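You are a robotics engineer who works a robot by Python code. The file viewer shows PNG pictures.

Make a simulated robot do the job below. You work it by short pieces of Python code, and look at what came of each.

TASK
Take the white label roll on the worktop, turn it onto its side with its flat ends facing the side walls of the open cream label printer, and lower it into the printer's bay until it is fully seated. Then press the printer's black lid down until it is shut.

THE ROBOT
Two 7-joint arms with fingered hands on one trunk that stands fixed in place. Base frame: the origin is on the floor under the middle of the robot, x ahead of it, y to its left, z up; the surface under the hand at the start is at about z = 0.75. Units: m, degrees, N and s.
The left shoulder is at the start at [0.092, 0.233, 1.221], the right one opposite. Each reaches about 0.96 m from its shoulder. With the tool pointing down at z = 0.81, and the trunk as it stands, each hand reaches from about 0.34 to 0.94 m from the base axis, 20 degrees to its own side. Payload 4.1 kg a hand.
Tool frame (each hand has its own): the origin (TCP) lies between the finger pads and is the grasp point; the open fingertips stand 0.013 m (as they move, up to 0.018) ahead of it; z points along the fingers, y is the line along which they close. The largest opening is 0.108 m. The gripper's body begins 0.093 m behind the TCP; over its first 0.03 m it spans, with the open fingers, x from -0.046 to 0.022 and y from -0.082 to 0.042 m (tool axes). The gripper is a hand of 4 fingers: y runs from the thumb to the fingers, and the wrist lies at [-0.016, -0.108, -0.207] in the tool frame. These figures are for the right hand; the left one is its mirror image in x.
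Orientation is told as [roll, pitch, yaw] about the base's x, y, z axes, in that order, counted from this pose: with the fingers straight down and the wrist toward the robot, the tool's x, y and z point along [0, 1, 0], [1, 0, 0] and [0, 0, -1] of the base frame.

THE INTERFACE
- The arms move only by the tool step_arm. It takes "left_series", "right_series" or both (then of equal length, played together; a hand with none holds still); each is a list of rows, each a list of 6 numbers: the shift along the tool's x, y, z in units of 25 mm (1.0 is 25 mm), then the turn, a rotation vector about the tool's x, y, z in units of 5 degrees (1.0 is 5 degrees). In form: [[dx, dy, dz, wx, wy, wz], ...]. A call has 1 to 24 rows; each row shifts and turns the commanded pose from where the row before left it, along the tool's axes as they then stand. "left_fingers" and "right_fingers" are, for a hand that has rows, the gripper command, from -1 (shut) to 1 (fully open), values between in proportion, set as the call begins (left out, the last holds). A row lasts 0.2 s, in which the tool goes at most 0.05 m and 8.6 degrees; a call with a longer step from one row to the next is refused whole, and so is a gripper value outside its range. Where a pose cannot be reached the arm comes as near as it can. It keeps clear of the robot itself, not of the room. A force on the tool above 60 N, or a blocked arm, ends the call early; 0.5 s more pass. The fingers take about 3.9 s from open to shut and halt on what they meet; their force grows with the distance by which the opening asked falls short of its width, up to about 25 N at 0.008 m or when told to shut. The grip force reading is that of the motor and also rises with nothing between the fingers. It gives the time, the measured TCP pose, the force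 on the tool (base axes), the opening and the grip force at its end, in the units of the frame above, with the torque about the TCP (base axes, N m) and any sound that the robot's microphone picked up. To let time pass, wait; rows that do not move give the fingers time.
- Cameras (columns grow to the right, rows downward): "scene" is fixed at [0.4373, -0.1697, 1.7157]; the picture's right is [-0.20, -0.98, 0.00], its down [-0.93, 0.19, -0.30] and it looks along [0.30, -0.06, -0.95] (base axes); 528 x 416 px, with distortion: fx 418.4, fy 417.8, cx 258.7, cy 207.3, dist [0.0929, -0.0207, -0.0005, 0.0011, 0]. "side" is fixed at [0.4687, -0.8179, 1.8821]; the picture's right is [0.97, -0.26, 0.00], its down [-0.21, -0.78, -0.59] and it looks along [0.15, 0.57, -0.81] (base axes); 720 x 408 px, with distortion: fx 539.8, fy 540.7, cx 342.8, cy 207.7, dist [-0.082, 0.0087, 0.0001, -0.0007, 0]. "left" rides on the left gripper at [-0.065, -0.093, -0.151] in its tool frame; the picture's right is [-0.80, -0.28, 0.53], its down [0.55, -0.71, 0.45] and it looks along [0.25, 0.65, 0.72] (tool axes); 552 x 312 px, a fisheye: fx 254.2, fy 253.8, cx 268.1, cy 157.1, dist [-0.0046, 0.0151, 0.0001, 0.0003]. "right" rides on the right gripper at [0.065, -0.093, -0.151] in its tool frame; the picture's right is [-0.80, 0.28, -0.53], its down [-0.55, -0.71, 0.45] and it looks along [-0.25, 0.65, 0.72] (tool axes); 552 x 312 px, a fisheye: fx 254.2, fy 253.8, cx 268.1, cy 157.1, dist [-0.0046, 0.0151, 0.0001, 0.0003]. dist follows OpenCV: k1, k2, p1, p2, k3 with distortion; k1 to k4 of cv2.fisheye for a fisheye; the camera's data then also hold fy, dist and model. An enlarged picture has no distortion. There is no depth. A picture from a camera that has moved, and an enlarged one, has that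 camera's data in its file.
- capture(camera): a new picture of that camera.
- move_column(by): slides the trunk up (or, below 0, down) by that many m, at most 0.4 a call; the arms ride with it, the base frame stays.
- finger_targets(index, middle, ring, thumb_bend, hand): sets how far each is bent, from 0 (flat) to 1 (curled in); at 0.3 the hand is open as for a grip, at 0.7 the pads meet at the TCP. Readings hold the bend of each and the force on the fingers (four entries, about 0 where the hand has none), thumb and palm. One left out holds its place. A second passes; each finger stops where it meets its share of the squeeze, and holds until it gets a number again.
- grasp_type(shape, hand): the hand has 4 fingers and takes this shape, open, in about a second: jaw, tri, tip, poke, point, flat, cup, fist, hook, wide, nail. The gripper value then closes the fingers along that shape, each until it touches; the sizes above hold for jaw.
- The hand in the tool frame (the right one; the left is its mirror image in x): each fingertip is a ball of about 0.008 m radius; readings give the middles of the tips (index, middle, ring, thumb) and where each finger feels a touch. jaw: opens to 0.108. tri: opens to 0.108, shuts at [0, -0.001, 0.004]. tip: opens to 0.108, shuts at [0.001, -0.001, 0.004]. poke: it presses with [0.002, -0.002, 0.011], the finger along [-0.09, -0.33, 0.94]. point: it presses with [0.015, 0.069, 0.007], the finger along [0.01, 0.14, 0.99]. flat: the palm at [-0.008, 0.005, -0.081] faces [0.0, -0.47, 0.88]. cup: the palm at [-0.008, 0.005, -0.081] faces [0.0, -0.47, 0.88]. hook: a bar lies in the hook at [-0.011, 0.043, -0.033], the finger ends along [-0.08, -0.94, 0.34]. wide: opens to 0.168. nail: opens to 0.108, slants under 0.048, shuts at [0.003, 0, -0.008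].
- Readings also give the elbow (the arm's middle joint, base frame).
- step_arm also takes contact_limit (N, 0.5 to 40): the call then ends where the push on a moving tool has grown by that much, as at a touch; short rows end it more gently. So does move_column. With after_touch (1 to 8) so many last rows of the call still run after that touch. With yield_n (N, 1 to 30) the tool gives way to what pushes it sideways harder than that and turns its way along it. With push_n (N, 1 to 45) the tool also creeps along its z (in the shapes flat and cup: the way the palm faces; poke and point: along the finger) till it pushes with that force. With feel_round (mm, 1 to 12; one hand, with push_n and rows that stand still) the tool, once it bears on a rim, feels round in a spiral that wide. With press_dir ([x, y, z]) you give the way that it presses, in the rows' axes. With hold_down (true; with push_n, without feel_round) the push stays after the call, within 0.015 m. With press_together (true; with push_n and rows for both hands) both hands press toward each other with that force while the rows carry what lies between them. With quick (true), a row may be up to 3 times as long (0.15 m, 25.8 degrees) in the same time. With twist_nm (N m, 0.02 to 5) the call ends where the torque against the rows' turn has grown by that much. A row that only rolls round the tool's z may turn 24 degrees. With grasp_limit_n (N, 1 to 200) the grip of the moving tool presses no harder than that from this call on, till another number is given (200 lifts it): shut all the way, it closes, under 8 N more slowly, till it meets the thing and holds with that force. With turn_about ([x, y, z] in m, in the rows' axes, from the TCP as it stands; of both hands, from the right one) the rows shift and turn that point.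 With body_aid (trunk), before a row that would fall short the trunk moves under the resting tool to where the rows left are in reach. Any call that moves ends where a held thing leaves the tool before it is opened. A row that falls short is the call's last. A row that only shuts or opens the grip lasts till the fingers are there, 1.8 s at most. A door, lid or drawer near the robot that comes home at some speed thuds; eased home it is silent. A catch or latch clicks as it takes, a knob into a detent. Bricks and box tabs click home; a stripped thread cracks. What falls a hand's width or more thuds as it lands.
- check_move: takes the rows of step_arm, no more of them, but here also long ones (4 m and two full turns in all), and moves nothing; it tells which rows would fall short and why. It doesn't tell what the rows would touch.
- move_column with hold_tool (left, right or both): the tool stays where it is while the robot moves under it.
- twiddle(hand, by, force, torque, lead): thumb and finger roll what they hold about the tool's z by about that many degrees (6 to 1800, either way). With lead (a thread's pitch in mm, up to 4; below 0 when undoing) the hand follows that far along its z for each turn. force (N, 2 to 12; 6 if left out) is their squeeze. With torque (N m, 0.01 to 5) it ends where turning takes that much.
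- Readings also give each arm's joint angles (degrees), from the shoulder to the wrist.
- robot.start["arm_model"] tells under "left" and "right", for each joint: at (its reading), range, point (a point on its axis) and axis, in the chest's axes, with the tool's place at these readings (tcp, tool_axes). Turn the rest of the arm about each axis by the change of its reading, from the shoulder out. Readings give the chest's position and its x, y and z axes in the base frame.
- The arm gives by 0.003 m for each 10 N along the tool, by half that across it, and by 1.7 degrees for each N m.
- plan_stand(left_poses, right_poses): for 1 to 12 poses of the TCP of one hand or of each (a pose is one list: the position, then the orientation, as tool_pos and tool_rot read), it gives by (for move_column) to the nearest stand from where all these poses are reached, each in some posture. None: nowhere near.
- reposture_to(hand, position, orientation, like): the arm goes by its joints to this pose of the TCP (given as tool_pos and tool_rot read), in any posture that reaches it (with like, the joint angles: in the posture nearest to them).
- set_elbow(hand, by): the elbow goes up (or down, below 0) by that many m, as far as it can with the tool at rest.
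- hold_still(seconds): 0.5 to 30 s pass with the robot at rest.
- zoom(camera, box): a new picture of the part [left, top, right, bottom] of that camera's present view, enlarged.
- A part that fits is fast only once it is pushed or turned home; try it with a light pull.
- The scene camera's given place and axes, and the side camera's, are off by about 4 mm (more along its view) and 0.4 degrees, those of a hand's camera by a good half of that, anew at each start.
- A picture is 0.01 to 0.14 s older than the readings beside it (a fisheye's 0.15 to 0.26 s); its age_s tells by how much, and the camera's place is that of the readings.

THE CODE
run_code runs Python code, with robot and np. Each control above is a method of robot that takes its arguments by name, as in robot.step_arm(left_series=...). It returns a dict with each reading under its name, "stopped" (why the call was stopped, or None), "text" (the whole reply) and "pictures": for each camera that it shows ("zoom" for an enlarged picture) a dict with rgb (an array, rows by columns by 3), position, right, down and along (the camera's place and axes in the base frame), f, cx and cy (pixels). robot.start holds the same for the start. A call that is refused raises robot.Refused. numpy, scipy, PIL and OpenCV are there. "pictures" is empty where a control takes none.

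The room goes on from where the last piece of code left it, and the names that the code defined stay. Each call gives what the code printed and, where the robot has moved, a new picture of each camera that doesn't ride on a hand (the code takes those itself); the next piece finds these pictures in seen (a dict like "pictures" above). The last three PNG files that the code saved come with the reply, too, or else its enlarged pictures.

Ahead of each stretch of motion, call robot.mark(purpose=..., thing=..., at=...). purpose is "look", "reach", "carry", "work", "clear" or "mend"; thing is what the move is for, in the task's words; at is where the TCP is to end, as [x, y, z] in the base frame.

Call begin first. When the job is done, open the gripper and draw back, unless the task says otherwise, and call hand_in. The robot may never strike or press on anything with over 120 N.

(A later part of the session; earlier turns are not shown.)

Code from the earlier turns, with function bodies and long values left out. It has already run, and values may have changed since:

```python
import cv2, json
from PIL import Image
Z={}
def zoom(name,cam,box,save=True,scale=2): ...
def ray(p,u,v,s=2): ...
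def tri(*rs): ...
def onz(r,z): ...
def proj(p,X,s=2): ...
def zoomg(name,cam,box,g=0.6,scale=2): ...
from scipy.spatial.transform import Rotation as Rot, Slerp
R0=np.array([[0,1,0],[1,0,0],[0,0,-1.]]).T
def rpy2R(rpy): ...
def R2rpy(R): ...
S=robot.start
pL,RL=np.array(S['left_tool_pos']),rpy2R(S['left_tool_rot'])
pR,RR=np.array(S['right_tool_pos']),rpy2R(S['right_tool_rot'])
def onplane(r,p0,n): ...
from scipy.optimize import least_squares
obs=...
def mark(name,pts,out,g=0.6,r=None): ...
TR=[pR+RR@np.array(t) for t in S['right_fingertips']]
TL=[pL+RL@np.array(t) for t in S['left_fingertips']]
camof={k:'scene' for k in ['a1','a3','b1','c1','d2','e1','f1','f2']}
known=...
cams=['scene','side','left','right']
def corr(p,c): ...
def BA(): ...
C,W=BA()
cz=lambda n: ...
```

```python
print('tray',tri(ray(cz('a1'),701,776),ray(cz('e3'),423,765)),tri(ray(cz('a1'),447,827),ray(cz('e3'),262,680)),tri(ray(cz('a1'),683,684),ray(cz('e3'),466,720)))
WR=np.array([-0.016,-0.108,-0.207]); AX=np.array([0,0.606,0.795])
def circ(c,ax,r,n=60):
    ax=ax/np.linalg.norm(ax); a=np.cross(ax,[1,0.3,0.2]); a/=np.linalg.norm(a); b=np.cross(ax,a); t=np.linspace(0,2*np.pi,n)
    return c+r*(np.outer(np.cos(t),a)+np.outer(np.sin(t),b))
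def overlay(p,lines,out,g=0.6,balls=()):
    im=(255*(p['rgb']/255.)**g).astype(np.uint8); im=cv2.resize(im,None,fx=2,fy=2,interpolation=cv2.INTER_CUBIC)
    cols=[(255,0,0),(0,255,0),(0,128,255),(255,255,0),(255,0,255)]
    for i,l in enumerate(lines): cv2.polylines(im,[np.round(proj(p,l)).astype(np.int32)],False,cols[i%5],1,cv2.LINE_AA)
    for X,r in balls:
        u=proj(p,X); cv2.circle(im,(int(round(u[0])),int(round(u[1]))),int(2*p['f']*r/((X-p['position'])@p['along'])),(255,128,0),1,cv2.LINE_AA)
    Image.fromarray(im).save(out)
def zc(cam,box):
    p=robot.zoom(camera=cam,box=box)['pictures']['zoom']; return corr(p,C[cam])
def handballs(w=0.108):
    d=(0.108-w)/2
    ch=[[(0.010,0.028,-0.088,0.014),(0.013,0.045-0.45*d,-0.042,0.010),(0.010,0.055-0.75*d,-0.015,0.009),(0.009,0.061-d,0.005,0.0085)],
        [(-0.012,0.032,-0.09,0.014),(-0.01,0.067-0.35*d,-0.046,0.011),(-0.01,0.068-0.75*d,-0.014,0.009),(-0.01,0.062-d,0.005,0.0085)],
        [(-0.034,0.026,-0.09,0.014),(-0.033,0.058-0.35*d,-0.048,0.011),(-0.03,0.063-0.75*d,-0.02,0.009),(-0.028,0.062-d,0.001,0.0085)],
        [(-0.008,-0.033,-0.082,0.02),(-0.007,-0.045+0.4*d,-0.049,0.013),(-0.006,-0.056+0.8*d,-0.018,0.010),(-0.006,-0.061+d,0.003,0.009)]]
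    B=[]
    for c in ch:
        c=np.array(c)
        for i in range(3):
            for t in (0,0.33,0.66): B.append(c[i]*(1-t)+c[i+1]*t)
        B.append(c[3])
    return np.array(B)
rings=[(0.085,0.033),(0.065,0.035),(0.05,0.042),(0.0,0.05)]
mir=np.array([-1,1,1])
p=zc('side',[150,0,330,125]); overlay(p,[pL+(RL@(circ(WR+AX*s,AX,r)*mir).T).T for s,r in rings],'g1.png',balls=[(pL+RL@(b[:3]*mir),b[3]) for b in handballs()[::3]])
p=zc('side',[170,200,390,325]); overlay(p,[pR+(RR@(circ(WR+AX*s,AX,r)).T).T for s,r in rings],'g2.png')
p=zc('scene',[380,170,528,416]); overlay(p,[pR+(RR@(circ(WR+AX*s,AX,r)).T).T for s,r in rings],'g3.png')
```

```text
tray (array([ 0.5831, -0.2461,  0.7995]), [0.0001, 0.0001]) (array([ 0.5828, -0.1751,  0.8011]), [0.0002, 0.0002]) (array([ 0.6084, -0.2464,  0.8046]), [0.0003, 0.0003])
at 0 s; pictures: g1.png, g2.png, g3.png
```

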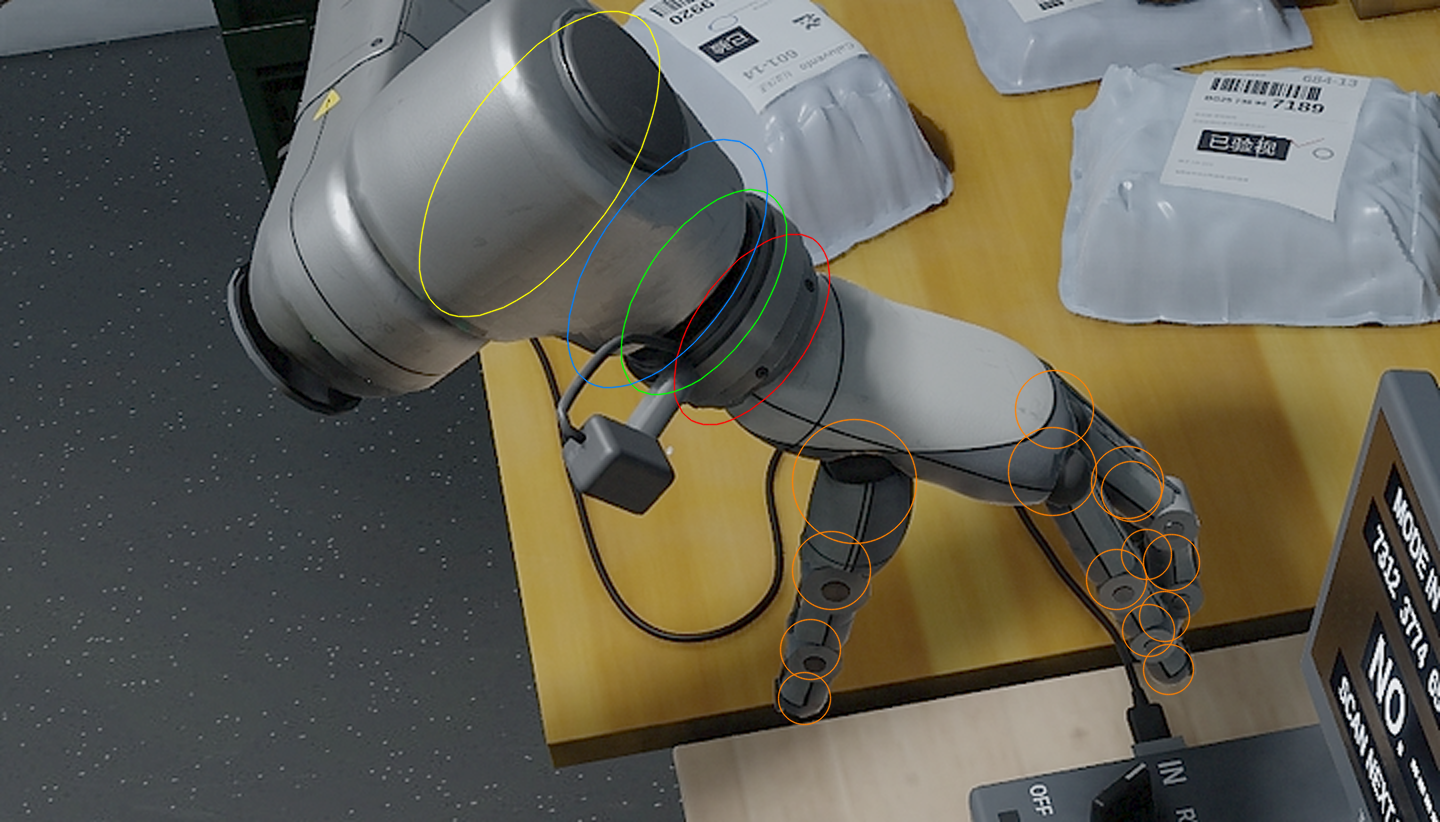

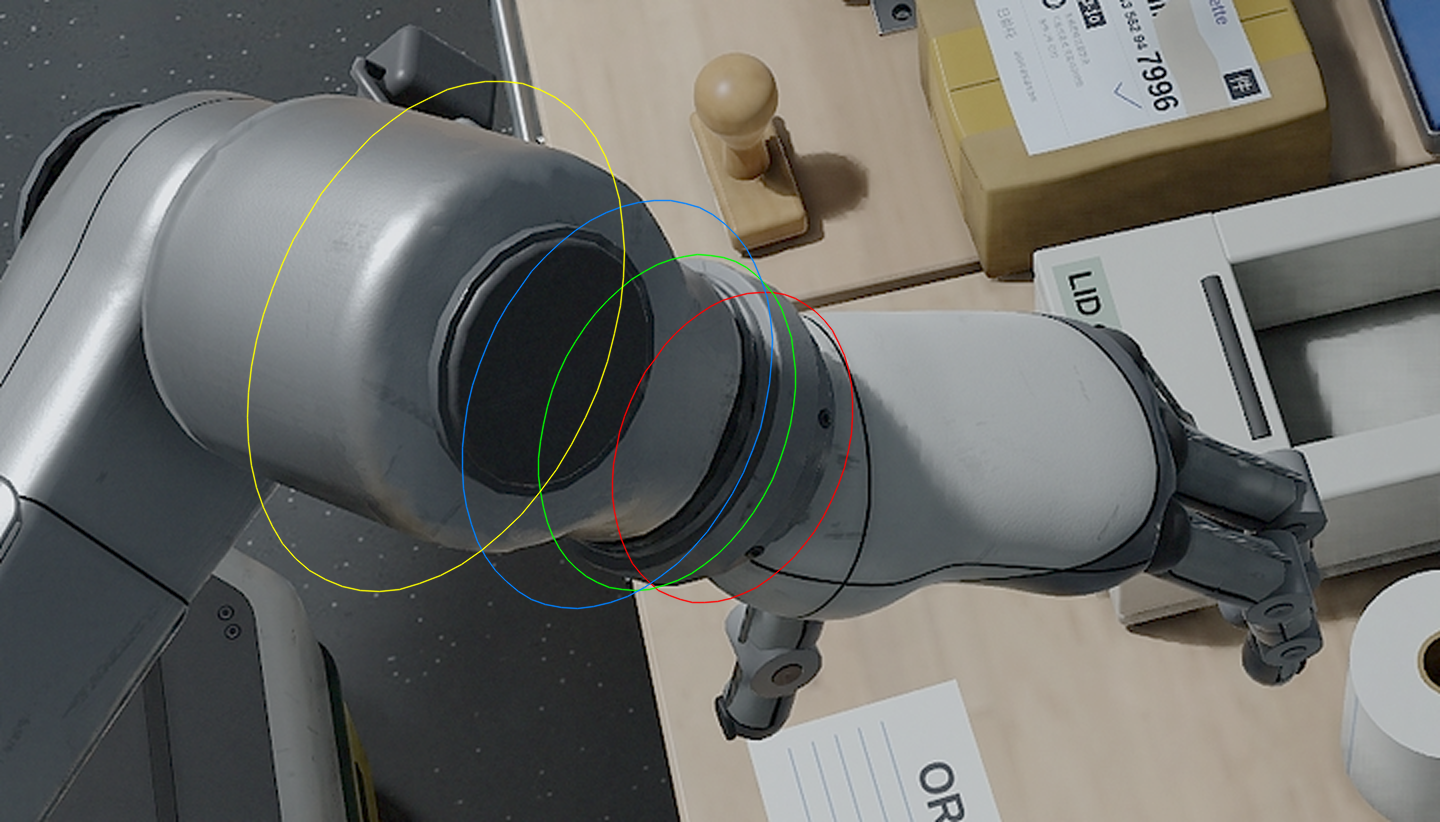

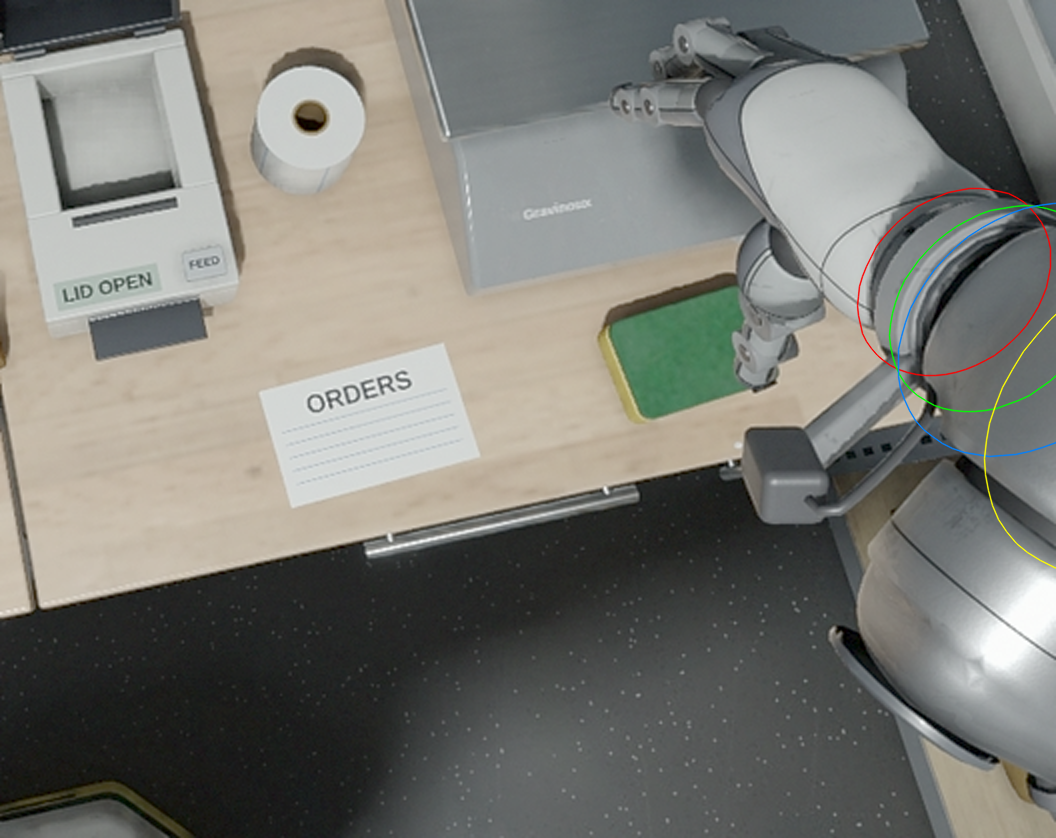

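```python
AM=S['arm_model']
def fk(q,hand='right',chest=None):
    m=AM[hand]; cp=np.array(S['chest position']) if chest is None else np.array(chest); CA=np.array(S['chest axes']).T
    R=np.eye(3); t=np.zeros(3); P=[];A=[]
    for i in range(7):
        p=np.array(m['point'][i]); a=np.array(m['axis'][i]); a=a/np.linalg.norm(a)
        P.append(R@p+t); A.append(R@a)
        Ri=Rot.from_rotvec(a*np.radians(q[i]-m['at'][i])).as_matrix()
        t=R@(p-Ri@p)+t; R=R@Ri
    tcp=R@np.array(m['tcp'])+t; T=R@np.array(m['tool_axes']).T
    return cp+CA@tcp,CA@T,cp+np.array(P)@CA.T,np.array(A)@CA.T
q0=np.array(S['right_joint angles']); p,T,P,A=fk(q0); print(p,R2rpy(T),P,A)
def jac(q,hand='right',chest=None):
    p,T,P,A=fk(q,hand,chest); return p,T,np.vstack([np.cross(A,p-P).T,A.T])
def ik(q,pt,Rt,hand='right',chest=None,it=30):
    q=np.array(q,float); lo,hi=np.array(AM[hand]['range']).T
    for _ in range(it):
        p,T,J=jac(q,hand,chest); e=np.r_[pt-p,Rot.from_matrix(Rt@T.T).as_rotvec()]
        if np.linalg.norm(e)<2e-4: break
        dq=J.T@np.linalg.solve(J@J.T+1e-4*np.eye(6),e); q=np.clip(q+np.degrees(dq),lo,hi)
    return q,np.linalg.norm(e)
def follow(q,poses,hand='right',chest=None,n=15):
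    p,T,_,_=fk(q,hand,chest); out=[]
    for pt,Rt in poses:
        sl=Slerp([0,1],Rot.from_matrix([T,Rt]))
        for s in np.linspace(0,1,n+1)[1:]: q,e=ik(q,p+(pt-p)*s,sl(s).as_matrix(),hand,chest)
        p,T=pt,Rt; out.append((q,e))
    return out
def Rgrasp(al,ps):
    al,ps=np.radians([al,ps]); a=np.array([np.cos(ps),np.sin(ps),0]); up=np.array([0,0,1.])
    z=a*np.cos(al)-up*np.sin(al); x=up*np.cos(al)+a*np.sin(al); return np.c_[x,np.cross(z,x),z]
ROLL=np.array([0.708,-0.3413,0.7815])
for al in (15,20,25,30,35):
    Rg=Rgrasp(al,0); pg=ROLL+[-0.02,0,0.008]
    (q,e),(q2,e2)=follow(q0,[(pg,Rg),(np.array([0.725,-0.205,0.83]),rpy2R([-al,0,0]))])
    _,_,P,A=fk(q); print(al,R2rpy(Rg).round(),q.round(),round(e,4),'elbow',P[3],'wrist',P[5],'end',P[5]-0.11*A[5],'| place',q2.round(),round(e2,4))
p,T,P,A=fk(q0)
lines=[circ(P[5]+A[5]*s,A[5],r) for s,r in [(0.045,0.025),(-0.045,0.04),(-0.09,0.04),(-0.10,0.028)]]
overlay(zc('side',[150,180,390,345]),lines,'g2.png')
p,T,P,A=fk(S['left_joint angles'],'left')
lines=[circ(P[5]-A[5]*s,A[5],r) for s,r in [(0.045,0.025),(-0.045,0.04),(-0.09,0.04),(-0.10,0.028)]]
overlay(zc('side',[150,0,330,125]),lines,'g1.png')
def rows_to(p0,Ra,p1,Rb):
    return [list(Ra.T@(p1-p0)/0.025)+list(np.degrees(Rot.from_matrix(Ra.T@Rb).as_rotvec())/5)]
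r=robot.check_move(right_series=rows_to(pR,RR,ROLL+[-0.02,0,0.008],Rgrasp(25,0))); print(r)
```

```text
[ 0.533  -0.4313  1.1125] [ 0.0003 -0.1265  0.0408] [[ 0.0695 -0.1658  1.2022]
 [ 0.0765 -0.2391  1.2033]
 [ 0.0876 -0.3534  1.2045]
 [ 0.1437 -0.6171  1.2159]
 [ 0.236  -0.5638  1.2438]
 [ 0.4243 -0.4476  1.3193]
 [ 0.4575 -0.4476  1.2754]] [[-0.0002 -0.9554  0.2955]
 [-0.9467 -0.095  -0.3079]
 [ 0.0966 -0.9953  0.01  ]
 [-0.2792 -0.0174  0.9601]
 [ 0.6685  0.7142  0.2074]
 [ 0.5864 -0.6778  0.4436]
 [ 0.6036  0.0005 -0.7973]]
15 [ 75.   0. -90.] [  8.  -3.   3.  77. -80. -38. 165.] 0.0002 elbow [ 0.1521 -0.2214  0.827 ] wrist [ 0.4837 -0.2331  0.8273] end [ 0.4734 -0.2096  0.7203] | place [ 38.  21. -34.  88.   5. -85.  35.] 0.0
20 [ 70.   0. -90.] [  8.   4.  -7.  80. -66. -49. 157.] 0.0001 elbow [ 0.1571 -0.2606  0.8283] wrist [ 0.4879 -0.2331  0.845 ] end [ 0.4781 -0.1981  0.7411] | place [ 40.  23. -41.  87.   5. -87.  39.] 0.0
25 [ 65.   0. -90.] [ 10.  10. -15.  83. -55. -58. 152.] 0.0 elbow [ 0.1673 -0.2937  0.8341] wrist [ 0.4935 -0.2331  0.8622] end [ 0.4811 -0.1913  0.7612] | place [ 43.  25. -46.  86.   5. -89.  41.] 0.0
30 [ 60.   0. -90.] [ 12.  15. -21.  86. -46. -66. 148.] 0.0 elbow [ 0.1808 -0.321   0.8428] wrist [ 0.5006 -0.2331  0.8789] end [ 0.4842 -0.1866  0.7805] | place [ 45.  26. -52.  85.   5. -91.  43.] 0.0
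35 [ 55.   0. -90.] [ 14.  19. -25.  88. -38. -73. 145.] 0.0 elbow [ 0.1963 -0.3434  0.8536] wrist [ 0.5091 -0.2331  0.8949] end [ 0.488  -0.1832  0.7991] | place [ 48.  26. -58.  83.   5. -93.  45.] 0.0
{'stopped': None, 'text': 'every row is in reach\nright fingertips at the last pose, as now bent (base frame): [[0.694, -0.402, 0.797], [0.686, -0.403, 0.78], [0.675, -0.403, 0.766], [0.686, -0.28, 0.783]]', 'every row is in reach': '', 'right fingertips at the last pose, as now bent (base frame)': [[0.694, -0.402, 0.797], [0.686, -0.403, 0.78], [0.675, -0.403, 0.766], [0.686, -0.28, 0.783]], 'pictures': {}}
at 0 s; pictures: scene, side, g2.png, g1.png
```

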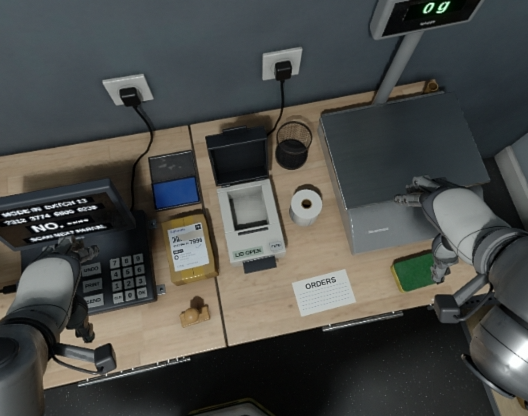

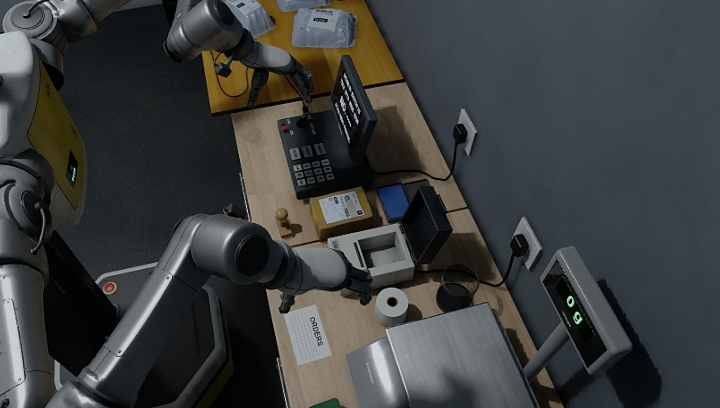

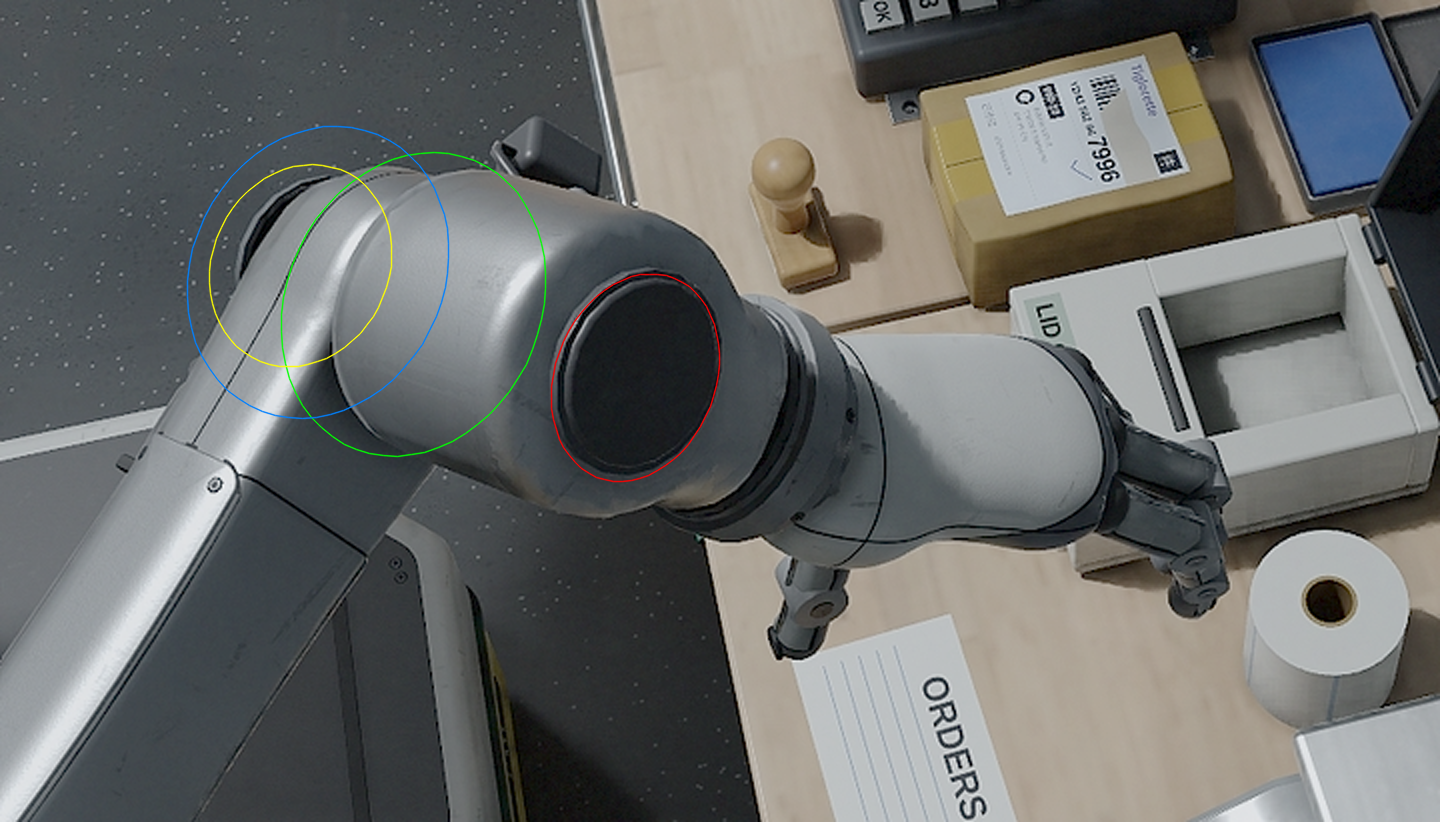

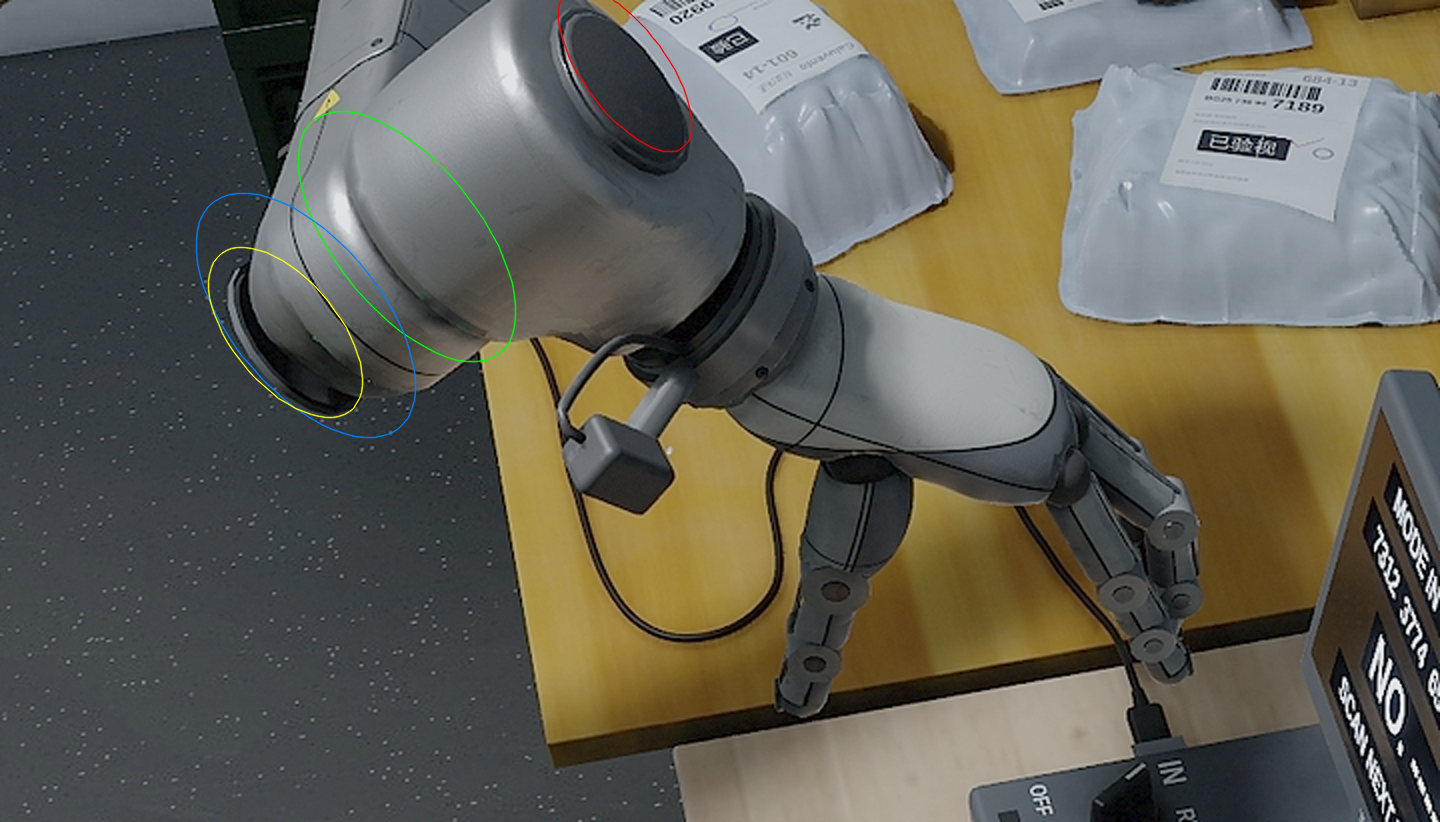

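```python
from scipy.interpolate import CubicSpline, PchipInterpolator
from scipy.spatial.transform import RotationSpline
last=dict(S)
def cur(): return np.array(last['right_tool_pos']),rpy2R(last['right_tool_rot'])
def path(way,n,start=None,ease=(0.25,0.25)):
    p0,Ra=cur() if start is None else start
    Ps=np.array([p0]+[w[0] for w in way]); Rs=Rot.from_matrix([Ra]+[w[1] for w in way])
    d=np.maximum(np.linalg.norm(np.diff(Ps,axis=0),axis=1)/0.035,np.degrees((Rs[:-1].inv()*Rs[1:]).magnitude())/8); s=np.r_[0,np.cumsum(d)]/d.sum()
    t=np.linspace(0,1,400); v=np.minimum(1,np.minimum((t+0.01)/max(ease[0],1e-3),(1.01-t)/max(ease[1],1e-3))); u=np.cumsum(v); u=(u-u[0])/(u[-1]-u[0])
    ss=np.interp(np.linspace(0,1,n+1),t,u)
    return list(zip(PchipInterpolator(s,Ps)(ss),Slerp(s,Rs)(np.clip(ss,0,s[-1])).as_matrix()))
def rows(poses): return [rows_to(*poses[i],*poses[i+1])[0] for i in range(len(poses)-1)]
def step(poses_or_rows,**kw):
    global last
    rw=rows(poses_or_rows) if isinstance(poses_or_rows[0],tuple) else poses_or_rows
    r=robot.step_arm(right_series=[[float(x) for x in a] for a in rw],**kw); last=r; show(r); return r
def show(r): print('\n'.join(l for l in r['text'].split('\n') if not l.startswith('left_') and not l.startswith('chest axes')))
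gv=lambda w: w/0.054-1
boxes={'table':((0.443,-1,0.70),(1.0,0.5,0.751)),'printer':((0.610,-0.272,0.75),(0.784,-0.149,0.818)),'tray':((0.582,-0.247,0.795),(0.61,-0.175,0.806)),
'scale':((0.64,-0.75,0.75),(0.9,-0.4237,0.84)),'scalefront':((0.58,-0.75,0.75),(0.64,-0.4237,0.83)),'platter':((0.666,-0.76,0.835),(0.9,-0.411,0.854)),'lid':((0.785,-0.272,0.81),(0.858,-0.148,0.955)),
'parcel':((0.59,-0.135,0.75),(0.75,-0.02,0.815)),'stamp':((0.51,-0.09,0.75),(0.57,-0.01,0.83)),'cup':((0.82,-0.385,0.75),(0.905,-0.305,0.845))}
def armballs(q,chest=None):
    p,T,P,A=fk(q,'right',chest); B=[]
    for s,r in [(0.02,0.042),(-0.02,0.042),(-0.06,0.043)]: B.append(np.r_[P[5]+A[5]*s,r])
    for X in circ(P[5]-A[5]*0.098,A[5],0.026,12): B.append(np.r_[X,0.004])
    for s in np.linspace(0,1,8): B.append(np.r_[(P[5]-A[5]*0.06)*(1-s)+P[3]*s,0.045])
    return np.array(B)
def clear(p,R,w,q=None,chest=None,skip=()):
    H=handballs(w); H=np.vstack([H,[np.r_[WR+AX*s,0.036] for s in (0.05,0.07,0.09)],[[-0.012,-0.015,-0.112,0.03],[-0.012,0.01,-0.10,0.028],[0.068,-0.10,-0.162,0.025]]])
    B=np.c_[p+H[:,:3]@R.T,H[:,3]]
    if q is not None: B=np.vstack([B,armballs(q,chest)])
    out={}
    for k,(lo,hi) in boxes.items():
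        if k in skip: continue
        d=np.linalg.norm(np.maximum(0,np.maximum(np.array(lo)-B[:,:3],B[:,:3]-np.array(hi))),axis=1)-B[:,3]
        if d.min()<0.04: out[k]=(round(float(d.min()),4),int(d.argmin()))
    return out
AL=28; Rg=Rgrasp(AL,0); pg=np.array([0.708-0.0175,-0.3413,0.794]); pre=pg+[-0.055,0,0.05]
P1=path([(pre,Rg)],20); P2=path([(pg,Rg)],6,start=(pre,Rg))
q=q0
for p,R in P1+P2:
    q,e=ik(q,p,R); print(p,q.round(),clear(p,R,0.086,q))
rw=np.array(rows(P1)); print(np.linalg.norm(rw[:,:3],axis=1).max()*25,np.linalg.norm(rw[:,3:],axis=1).max()*5)
print(robot.check_move(right_series=rw.tolist())['text'])
```

```text
[ 0.5377 -0.4331  1.1091] [ 20.  89.  -3. 129.  74. -76.  47.] {}
[ 0.5386 -0.4322  1.1066] [ 19.  89.  -3. 129.  73. -76.  48.] {}
[ 0.5408 -0.4302  1.1007] [ 18.  88.  -3. 130.  70. -75.  51.] {}
[ 0.5443 -0.4269  1.0913] [ 16.  86.  -3. 131.  66. -74.  55.] {}
[ 0.549  -0.4225  1.0784] [ 14.  84.  -3. 133.  60. -73.  61.] {}
[ 0.555  -0.4169  1.0623] [ 12.  81.  -4. 134.  53. -73.  68.] {}
[ 0.5613 -0.4109  1.045 ] [ 11.  76.  -6. 135.  44. -74.  75.] {}
[ 0.5677 -0.4049  1.0278] [ 10.  71.  -9. 135.  35. -75.  81.] {}
[ 0.574  -0.399   1.0106] [  9.  66. -11. 135.  26. -76.  87.] {}
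[ 0.5804 -0.393   0.9934] [  8.  61. -14. 134.  17. -77.  92.] {}
[ 0.5868 -0.3871  0.9761] [  8.  55. -16. 133.   9. -78.  97.] {}
[ 0.5931 -0.3811  0.9589] [  7.  50. -18. 130.   0. -78. 101.] {}
[ 0.5995 -0.3751  0.9417] [  6.  44. -20. 128.  -7. -78. 106.] {}
[ 0.6058 -0.3692  0.9245] [  6.  39. -21. 124. -15. -77. 111.] {}
[ 0.6122 -0.3632  0.9072] [  5.  34. -22. 120. -22. -76. 117.] {}
[ 0.6185 -0.3572  0.89  ] [  5.  29. -22. 116. -29. -75. 123.] {'scale': (0.0341, 29), 'scalefront': (0.0365, 29), 'platter': (0.0397, 19)}
[ 0.6244 -0.3517  0.874 ] [  5.  24. -22. 111. -35. -74. 129.] {'scale': (0.0229, 29), 'scalefront': (0.0217, 29), 'platter': (0.0294, 19)}
[ 0.6291 -0.3473  0.8613] [  5.  21. -22. 108. -39. -74. 135.] {'printer': (0.0338, 39), 'scale': (0.0205, 19), 'scalefront': (0.0163, 28), 'platter': (0.0231, 9)}
[ 0.6325 -0.3441  0.8521] [  6.  19. -22. 105. -42. -73. 139.] {'printer': (0.0254, 39), 'scale': (0.0195, 18), 'scalefront': (0.0152, 26), 'platter': (0.0204, 9)}
[ 0.6346 -0.3421  0.8463] [  6.  18. -22. 103. -44. -73. 142.] {'printer': (0.0203, 39), 'scale': (0.0206, 17), 'scalefront': (0.017, 25), 'platter': (0.0206, 9)}
[ 0.6355 -0.3413  0.844 ] [  6.  17. -22. 102. -45. -73. 143.] {'printer': (0.0183, 39), 'scale': (0.0213, 17), 'scalefront': (0.0165, 16), 'platter': (0.0209, 9)}
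[ 0.6355 -0.3413  0.844 ] [  6.  17. -22. 102. -45. -73. 143.] {'printer': (0.0183, 39), 'scale': (0.0213, 17), 'scalefront': (0.0165, 16), 'platter': (0.0209, 9)}
[ 0.64   -0.3413  0.8399] [  6.  17. -22. 101. -45. -73. 143.] {'printer': (0.0156, 39), 'scale': (0.0192, 17), 'scalefront': (0.0149, 16), 'platter': (0.0178, 9)}
[ 0.6512 -0.3413  0.8298] [  8.  17. -22.  98. -45. -71. 145.] {'printer': (0.0109, 39), 'scale': (0.0144, 16), 'scalefront': (0.0114, 14), 'platter': (0.0121, 9)}
[ 0.6631 -0.3413  0.8189] [  9.  17. -22.  94. -45. -70. 147.] {'table': (0.0342, 29), 'printer': (0.0103, 39), 'scale': (0.0121, 15), 'scalefront': (0.0083, 13), 'platter': (0.0133, 8)}
[ 0.675  -0.3413  0.8081] [ 10.  16. -22.  90. -46. -68. 149.] {'table': (0.0234, 29), 'printer': (0.0103, 39), 'tray': (0.0381, 42), 'scale': (0.0101, 14), 'scalefront': (0.0083, 13), 'platter': (0.0165, 6)}
[ 0.6861 -0.3413  0.798 ] [ 11.  16. -22.  87. -46. -67. 151.] {'table': (0.0133, 29), 'printer': (0.0103, 39), 'tray': (0.0266, 42), 'scale': (0.0083, 13), 'scalefront': (0.0083, 13), 'platter': (0.02, 4)}
[ 0.6905 -0.3413  0.794 ] [ 12.  16. -22.  85. -46. -66. 151.] {'table': (0.0093, 29), 'printer': (0.0103, 39), 'tray': (0.0225, 42), 'scale': (0.0083, 13), 'scalefront': (0.0089, 13), 'platter': (0.0215, 4)}
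19.302533559222105 6.848614855700753
every row is in reach
right fingertips at the last pose, as now bent (base frame): [[0.642, -0.402, 0.851], [0.633, -0.403, 0.835], [0.621, -0.403, 0.821], [0.632, -0.28, 0.838]]
at 0 s; pictures: scene, side
```

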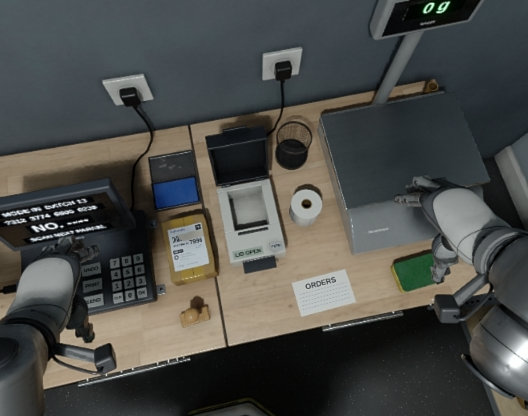

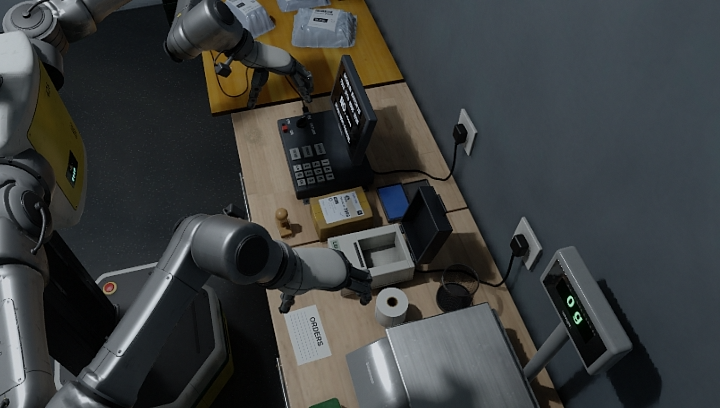

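```python
robot.mark(purpose='reach',thing='white label roll',at=[float(x) for x in pg])
pre=pg+[-0.055,0,0.055]
r=step(path([(pre,Rg)],20),right_fingers=gv(0.085))
def tips(r=None):
    r=r or last; p,R=np.array(r['right_tool_pos']),rpy2R(r['right_tool_rot']); return p+np.array(r['right_fingertips'])@R.T
print(tips())
def bayl(): return np.array([[0.678,-0.1707,0.8147],[0.7714,-0.1707,0.8147],[0.7714,-0.2495,0.8147],[0.678,-0.2495,0.8147],[0.678,-0.1707,0.8147]])
UP=np.array([0,0,1.])
ln=[circ(np.array([0.708,-0.3413,0.8122]),UP,0.035),circ(np.array([0.708,-0.3413,0.751]),UP,0.035),bayl()]
bl=[(t,0.008) for t in tips()]
overlay(zc('scene',[215,170,365,290]),ln,'g1.png',balls=bl,g=0.8)
overlay(zc('side',[280,220,440,345]),ln,'g2.png',balls=bl)
overlay(zc('right',[130,40,380,290]),ln,'g3.png',balls=bl,g=0.8)
```

```text
time: 5.1
right_tool_pos: [0.6359, -0.3437, 0.8514]
right_tool_rot: [61.9, -0.2, -90.1]
right_ft_force: [0.0, -0.2, 0.3]
right_torque: [-0.01, 0.02, -0.01]
right_width: 0.0839
right_gripper_force: 0.1
right_shape: jaw
right_bend: [0.38, 0.38, 0.38, 0.39]
right_finger forces: [0.1, 0.0, 0.0, 0.0, 0.0, 0.0]
right_fingertips: [[0.0085, 0.05, 0.0035], [-0.01, 0.0503, 0.0042], [-0.0273, 0.051, 0.0], [-0.0064, -0.0499, 0.0031]]
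right_joint angles: [6.0, 17.5, -21.8, 103.9, -44.1, -74.5, 141.9]
right_elbow: [0.1405, -0.3421, 0.838]
right joints allow a turn about the tool's z of: [110.0, -240.0]
trunk travel left (down, up): [-0.708, 0.232]
chest position: [0.0045, 0.0002, 1.2005]
[[ 0.6429 -0.3937  0.8574]
 [ 0.6348 -0.394   0.8408]
 [ 0.623  -0.3948  0.8275]
 [ 0.6357 -0.2938  0.8441]]
at 5 s; pictures: scene, side, g1.png, g2.png, g3.png
```

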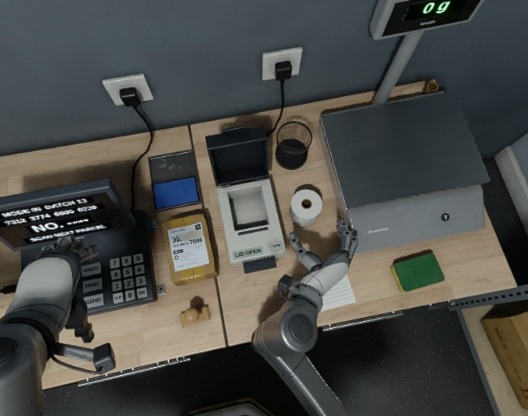

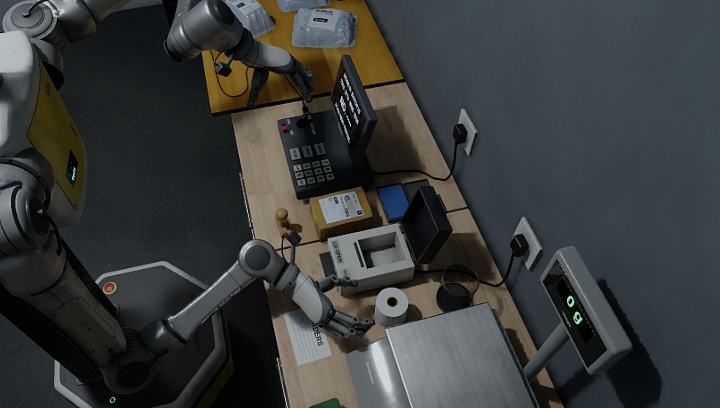

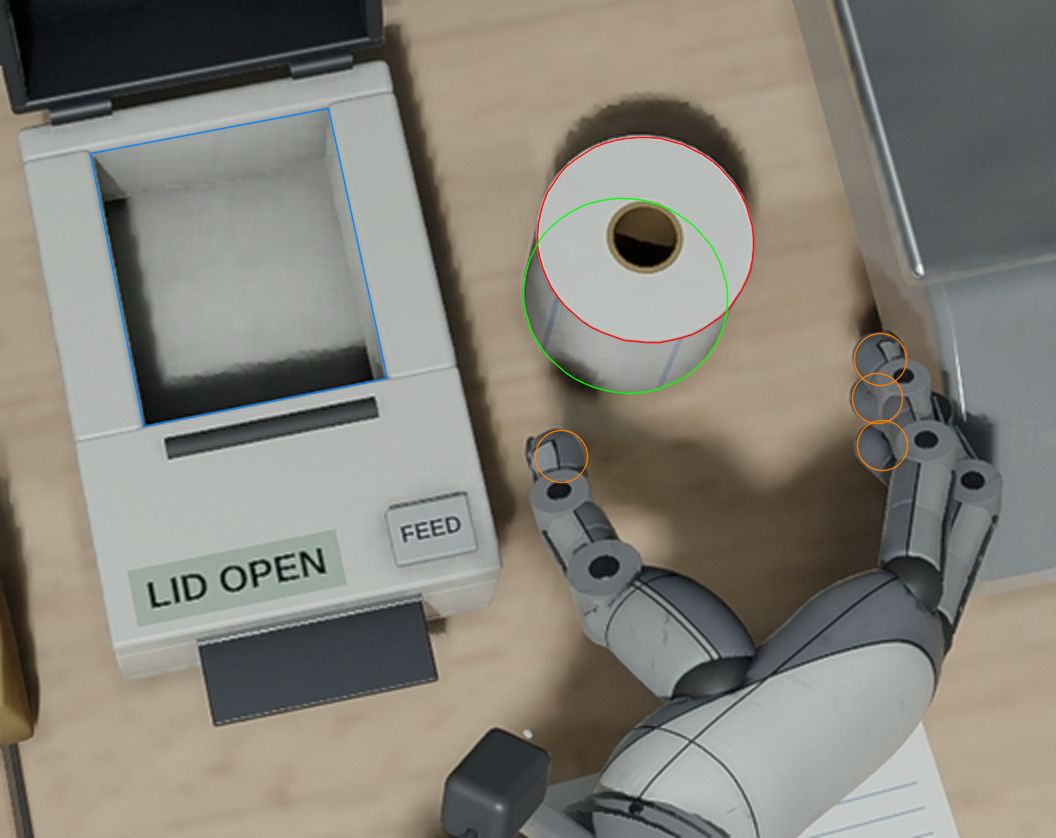

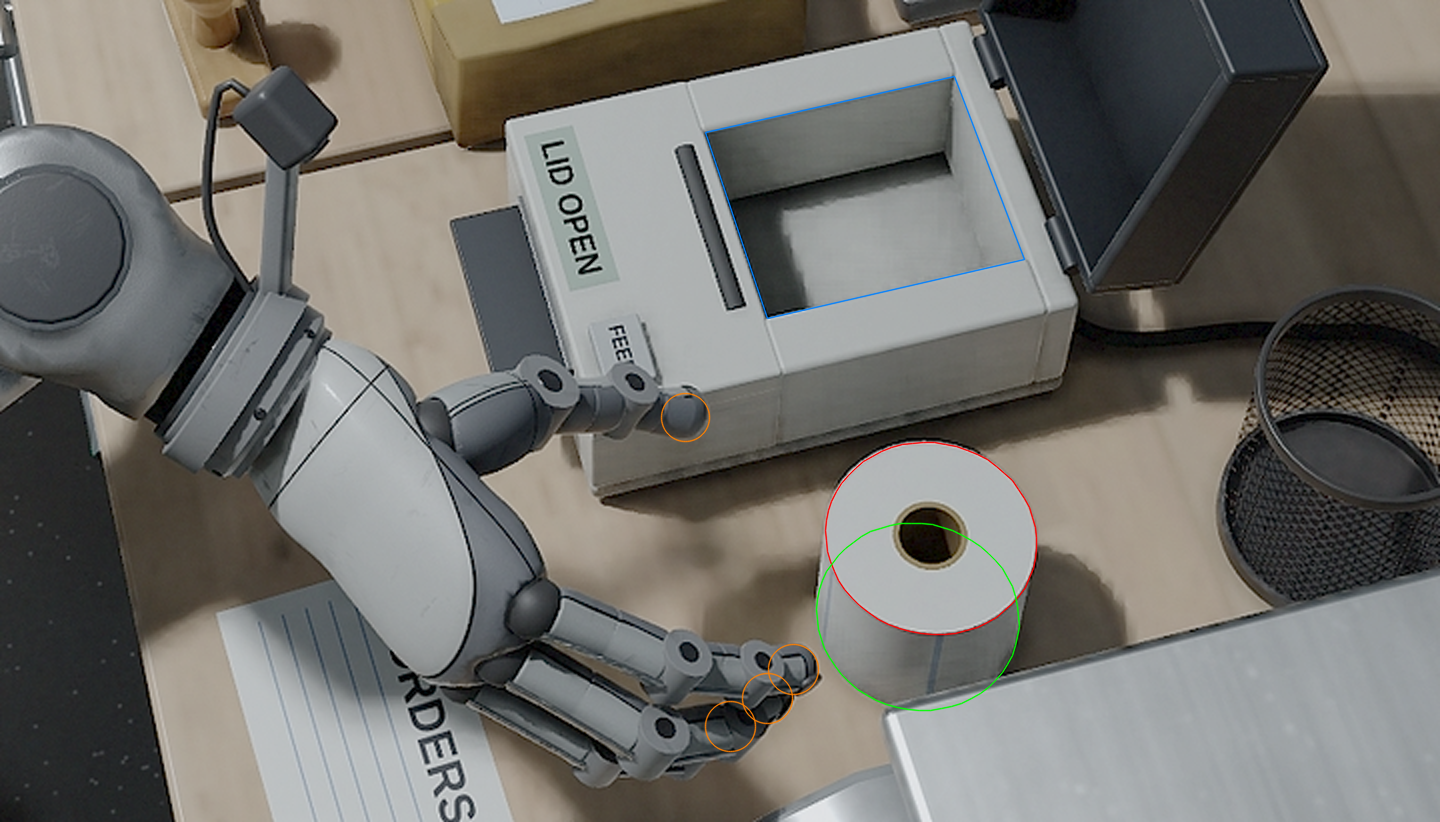

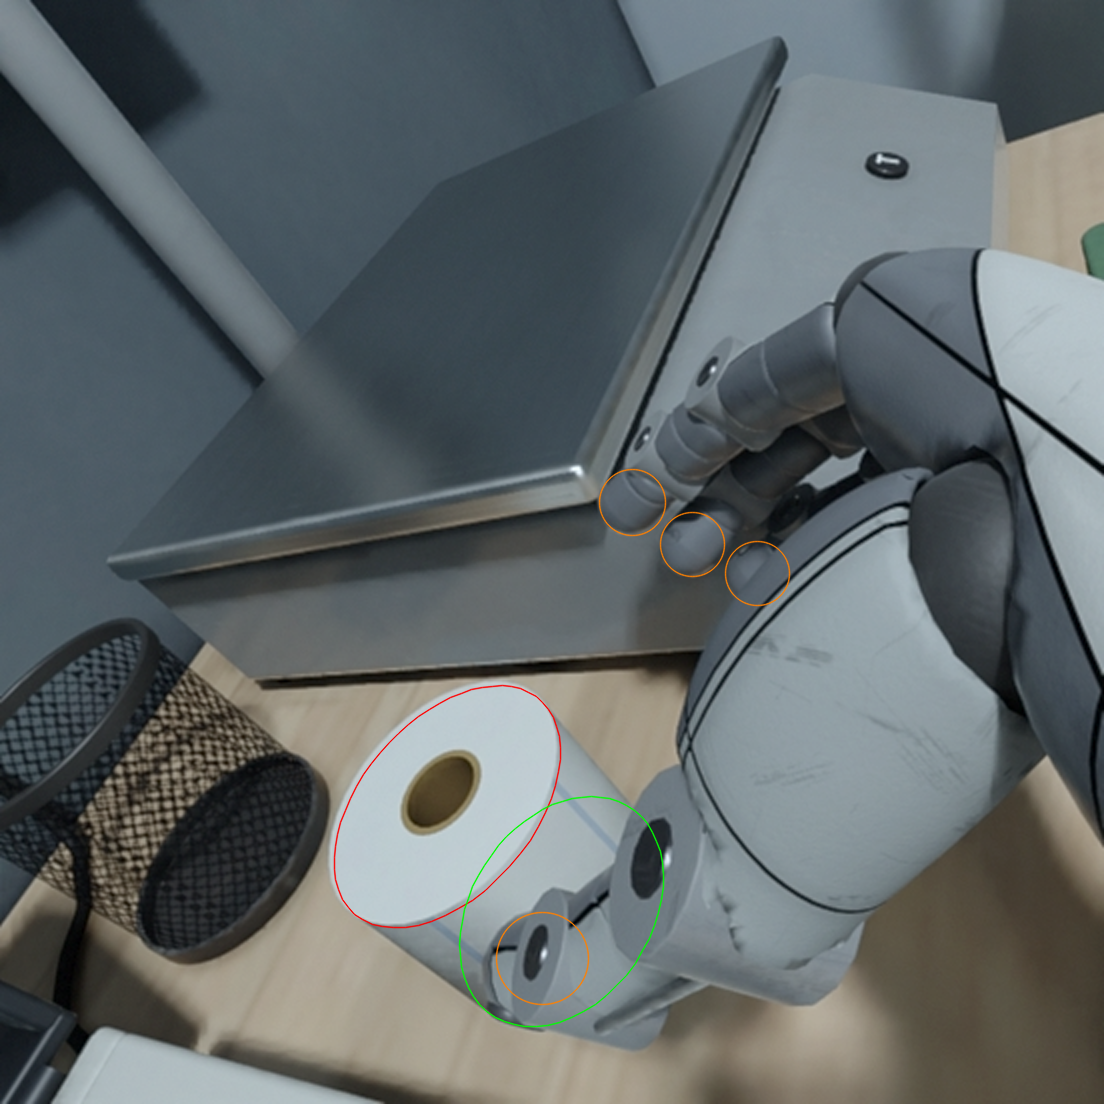

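```python
pg=np.array([0.693,-0.3415,0.7945])
r=step(path([(pg,Rg)],8))
print(tips())
print(clear(*cur(),0.084,np.array(r['right_joint angles']),r['chest position']))
bl=[(t,0.008) for t in tips()]
overlay(zc('scene',[215,170,365,290]),ln,'g1.png',balls=bl,g=0.8)
overlay(zc('right',[130,60,380,310]),ln,'g3.png',balls=bl,g=0.8)
```

```text
time: 7.1
right_tool_pos: [0.6885, -0.3403, 0.7937]
right_tool_rot: [62.0, -0.2, -90.2]
right_ft_force: [0.4, 0.0, -1.0]
right_torque: [0.01, 0.0, 0.0]
right_width: 0.0839
right_gripper_force: 0.0
right_shape: jaw
right_bend: [0.38, 0.38, 0.38, 0.39]
right_finger forces: [0.1, 0.1, 0.0, 0.0, 0.0, 0.0]
right_fingertips: [[0.0085, 0.05, 0.0035], [-0.01, 0.0503, 0.0042], [-0.0273, 0.051, 0.0], [-0.0064, -0.0499, 0.0031]]
right_joint angles: [11.6, 16.0, -22.4, 86.4, -46.6, -66.7, 151.4]
right_elbow: [0.1794, -0.3286, 0.8436]
right joints allow a turn about the tool's z of: [120.0, -250.0]
trunk travel left (down, up): [-0.708, 0.232]
chest position: [0.0048, 0.0003, 1.2]
[[ 0.6954 -0.3903  0.7997]
 [ 0.6873 -0.3906  0.7831]
 [ 0.6755 -0.3913  0.7698]
 [ 0.6884 -0.2904  0.7864]]
{'table': (0.0092, 29), 'printer': (0.0103, 39), 'tray': (0.0216, 42), 'scale': (0.0098, 13), 'scalefront': (0.01, 13), 'platter': (0.0232, 4)}
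at 7 s; pictures: scene, side, g1.png, g3.png
```

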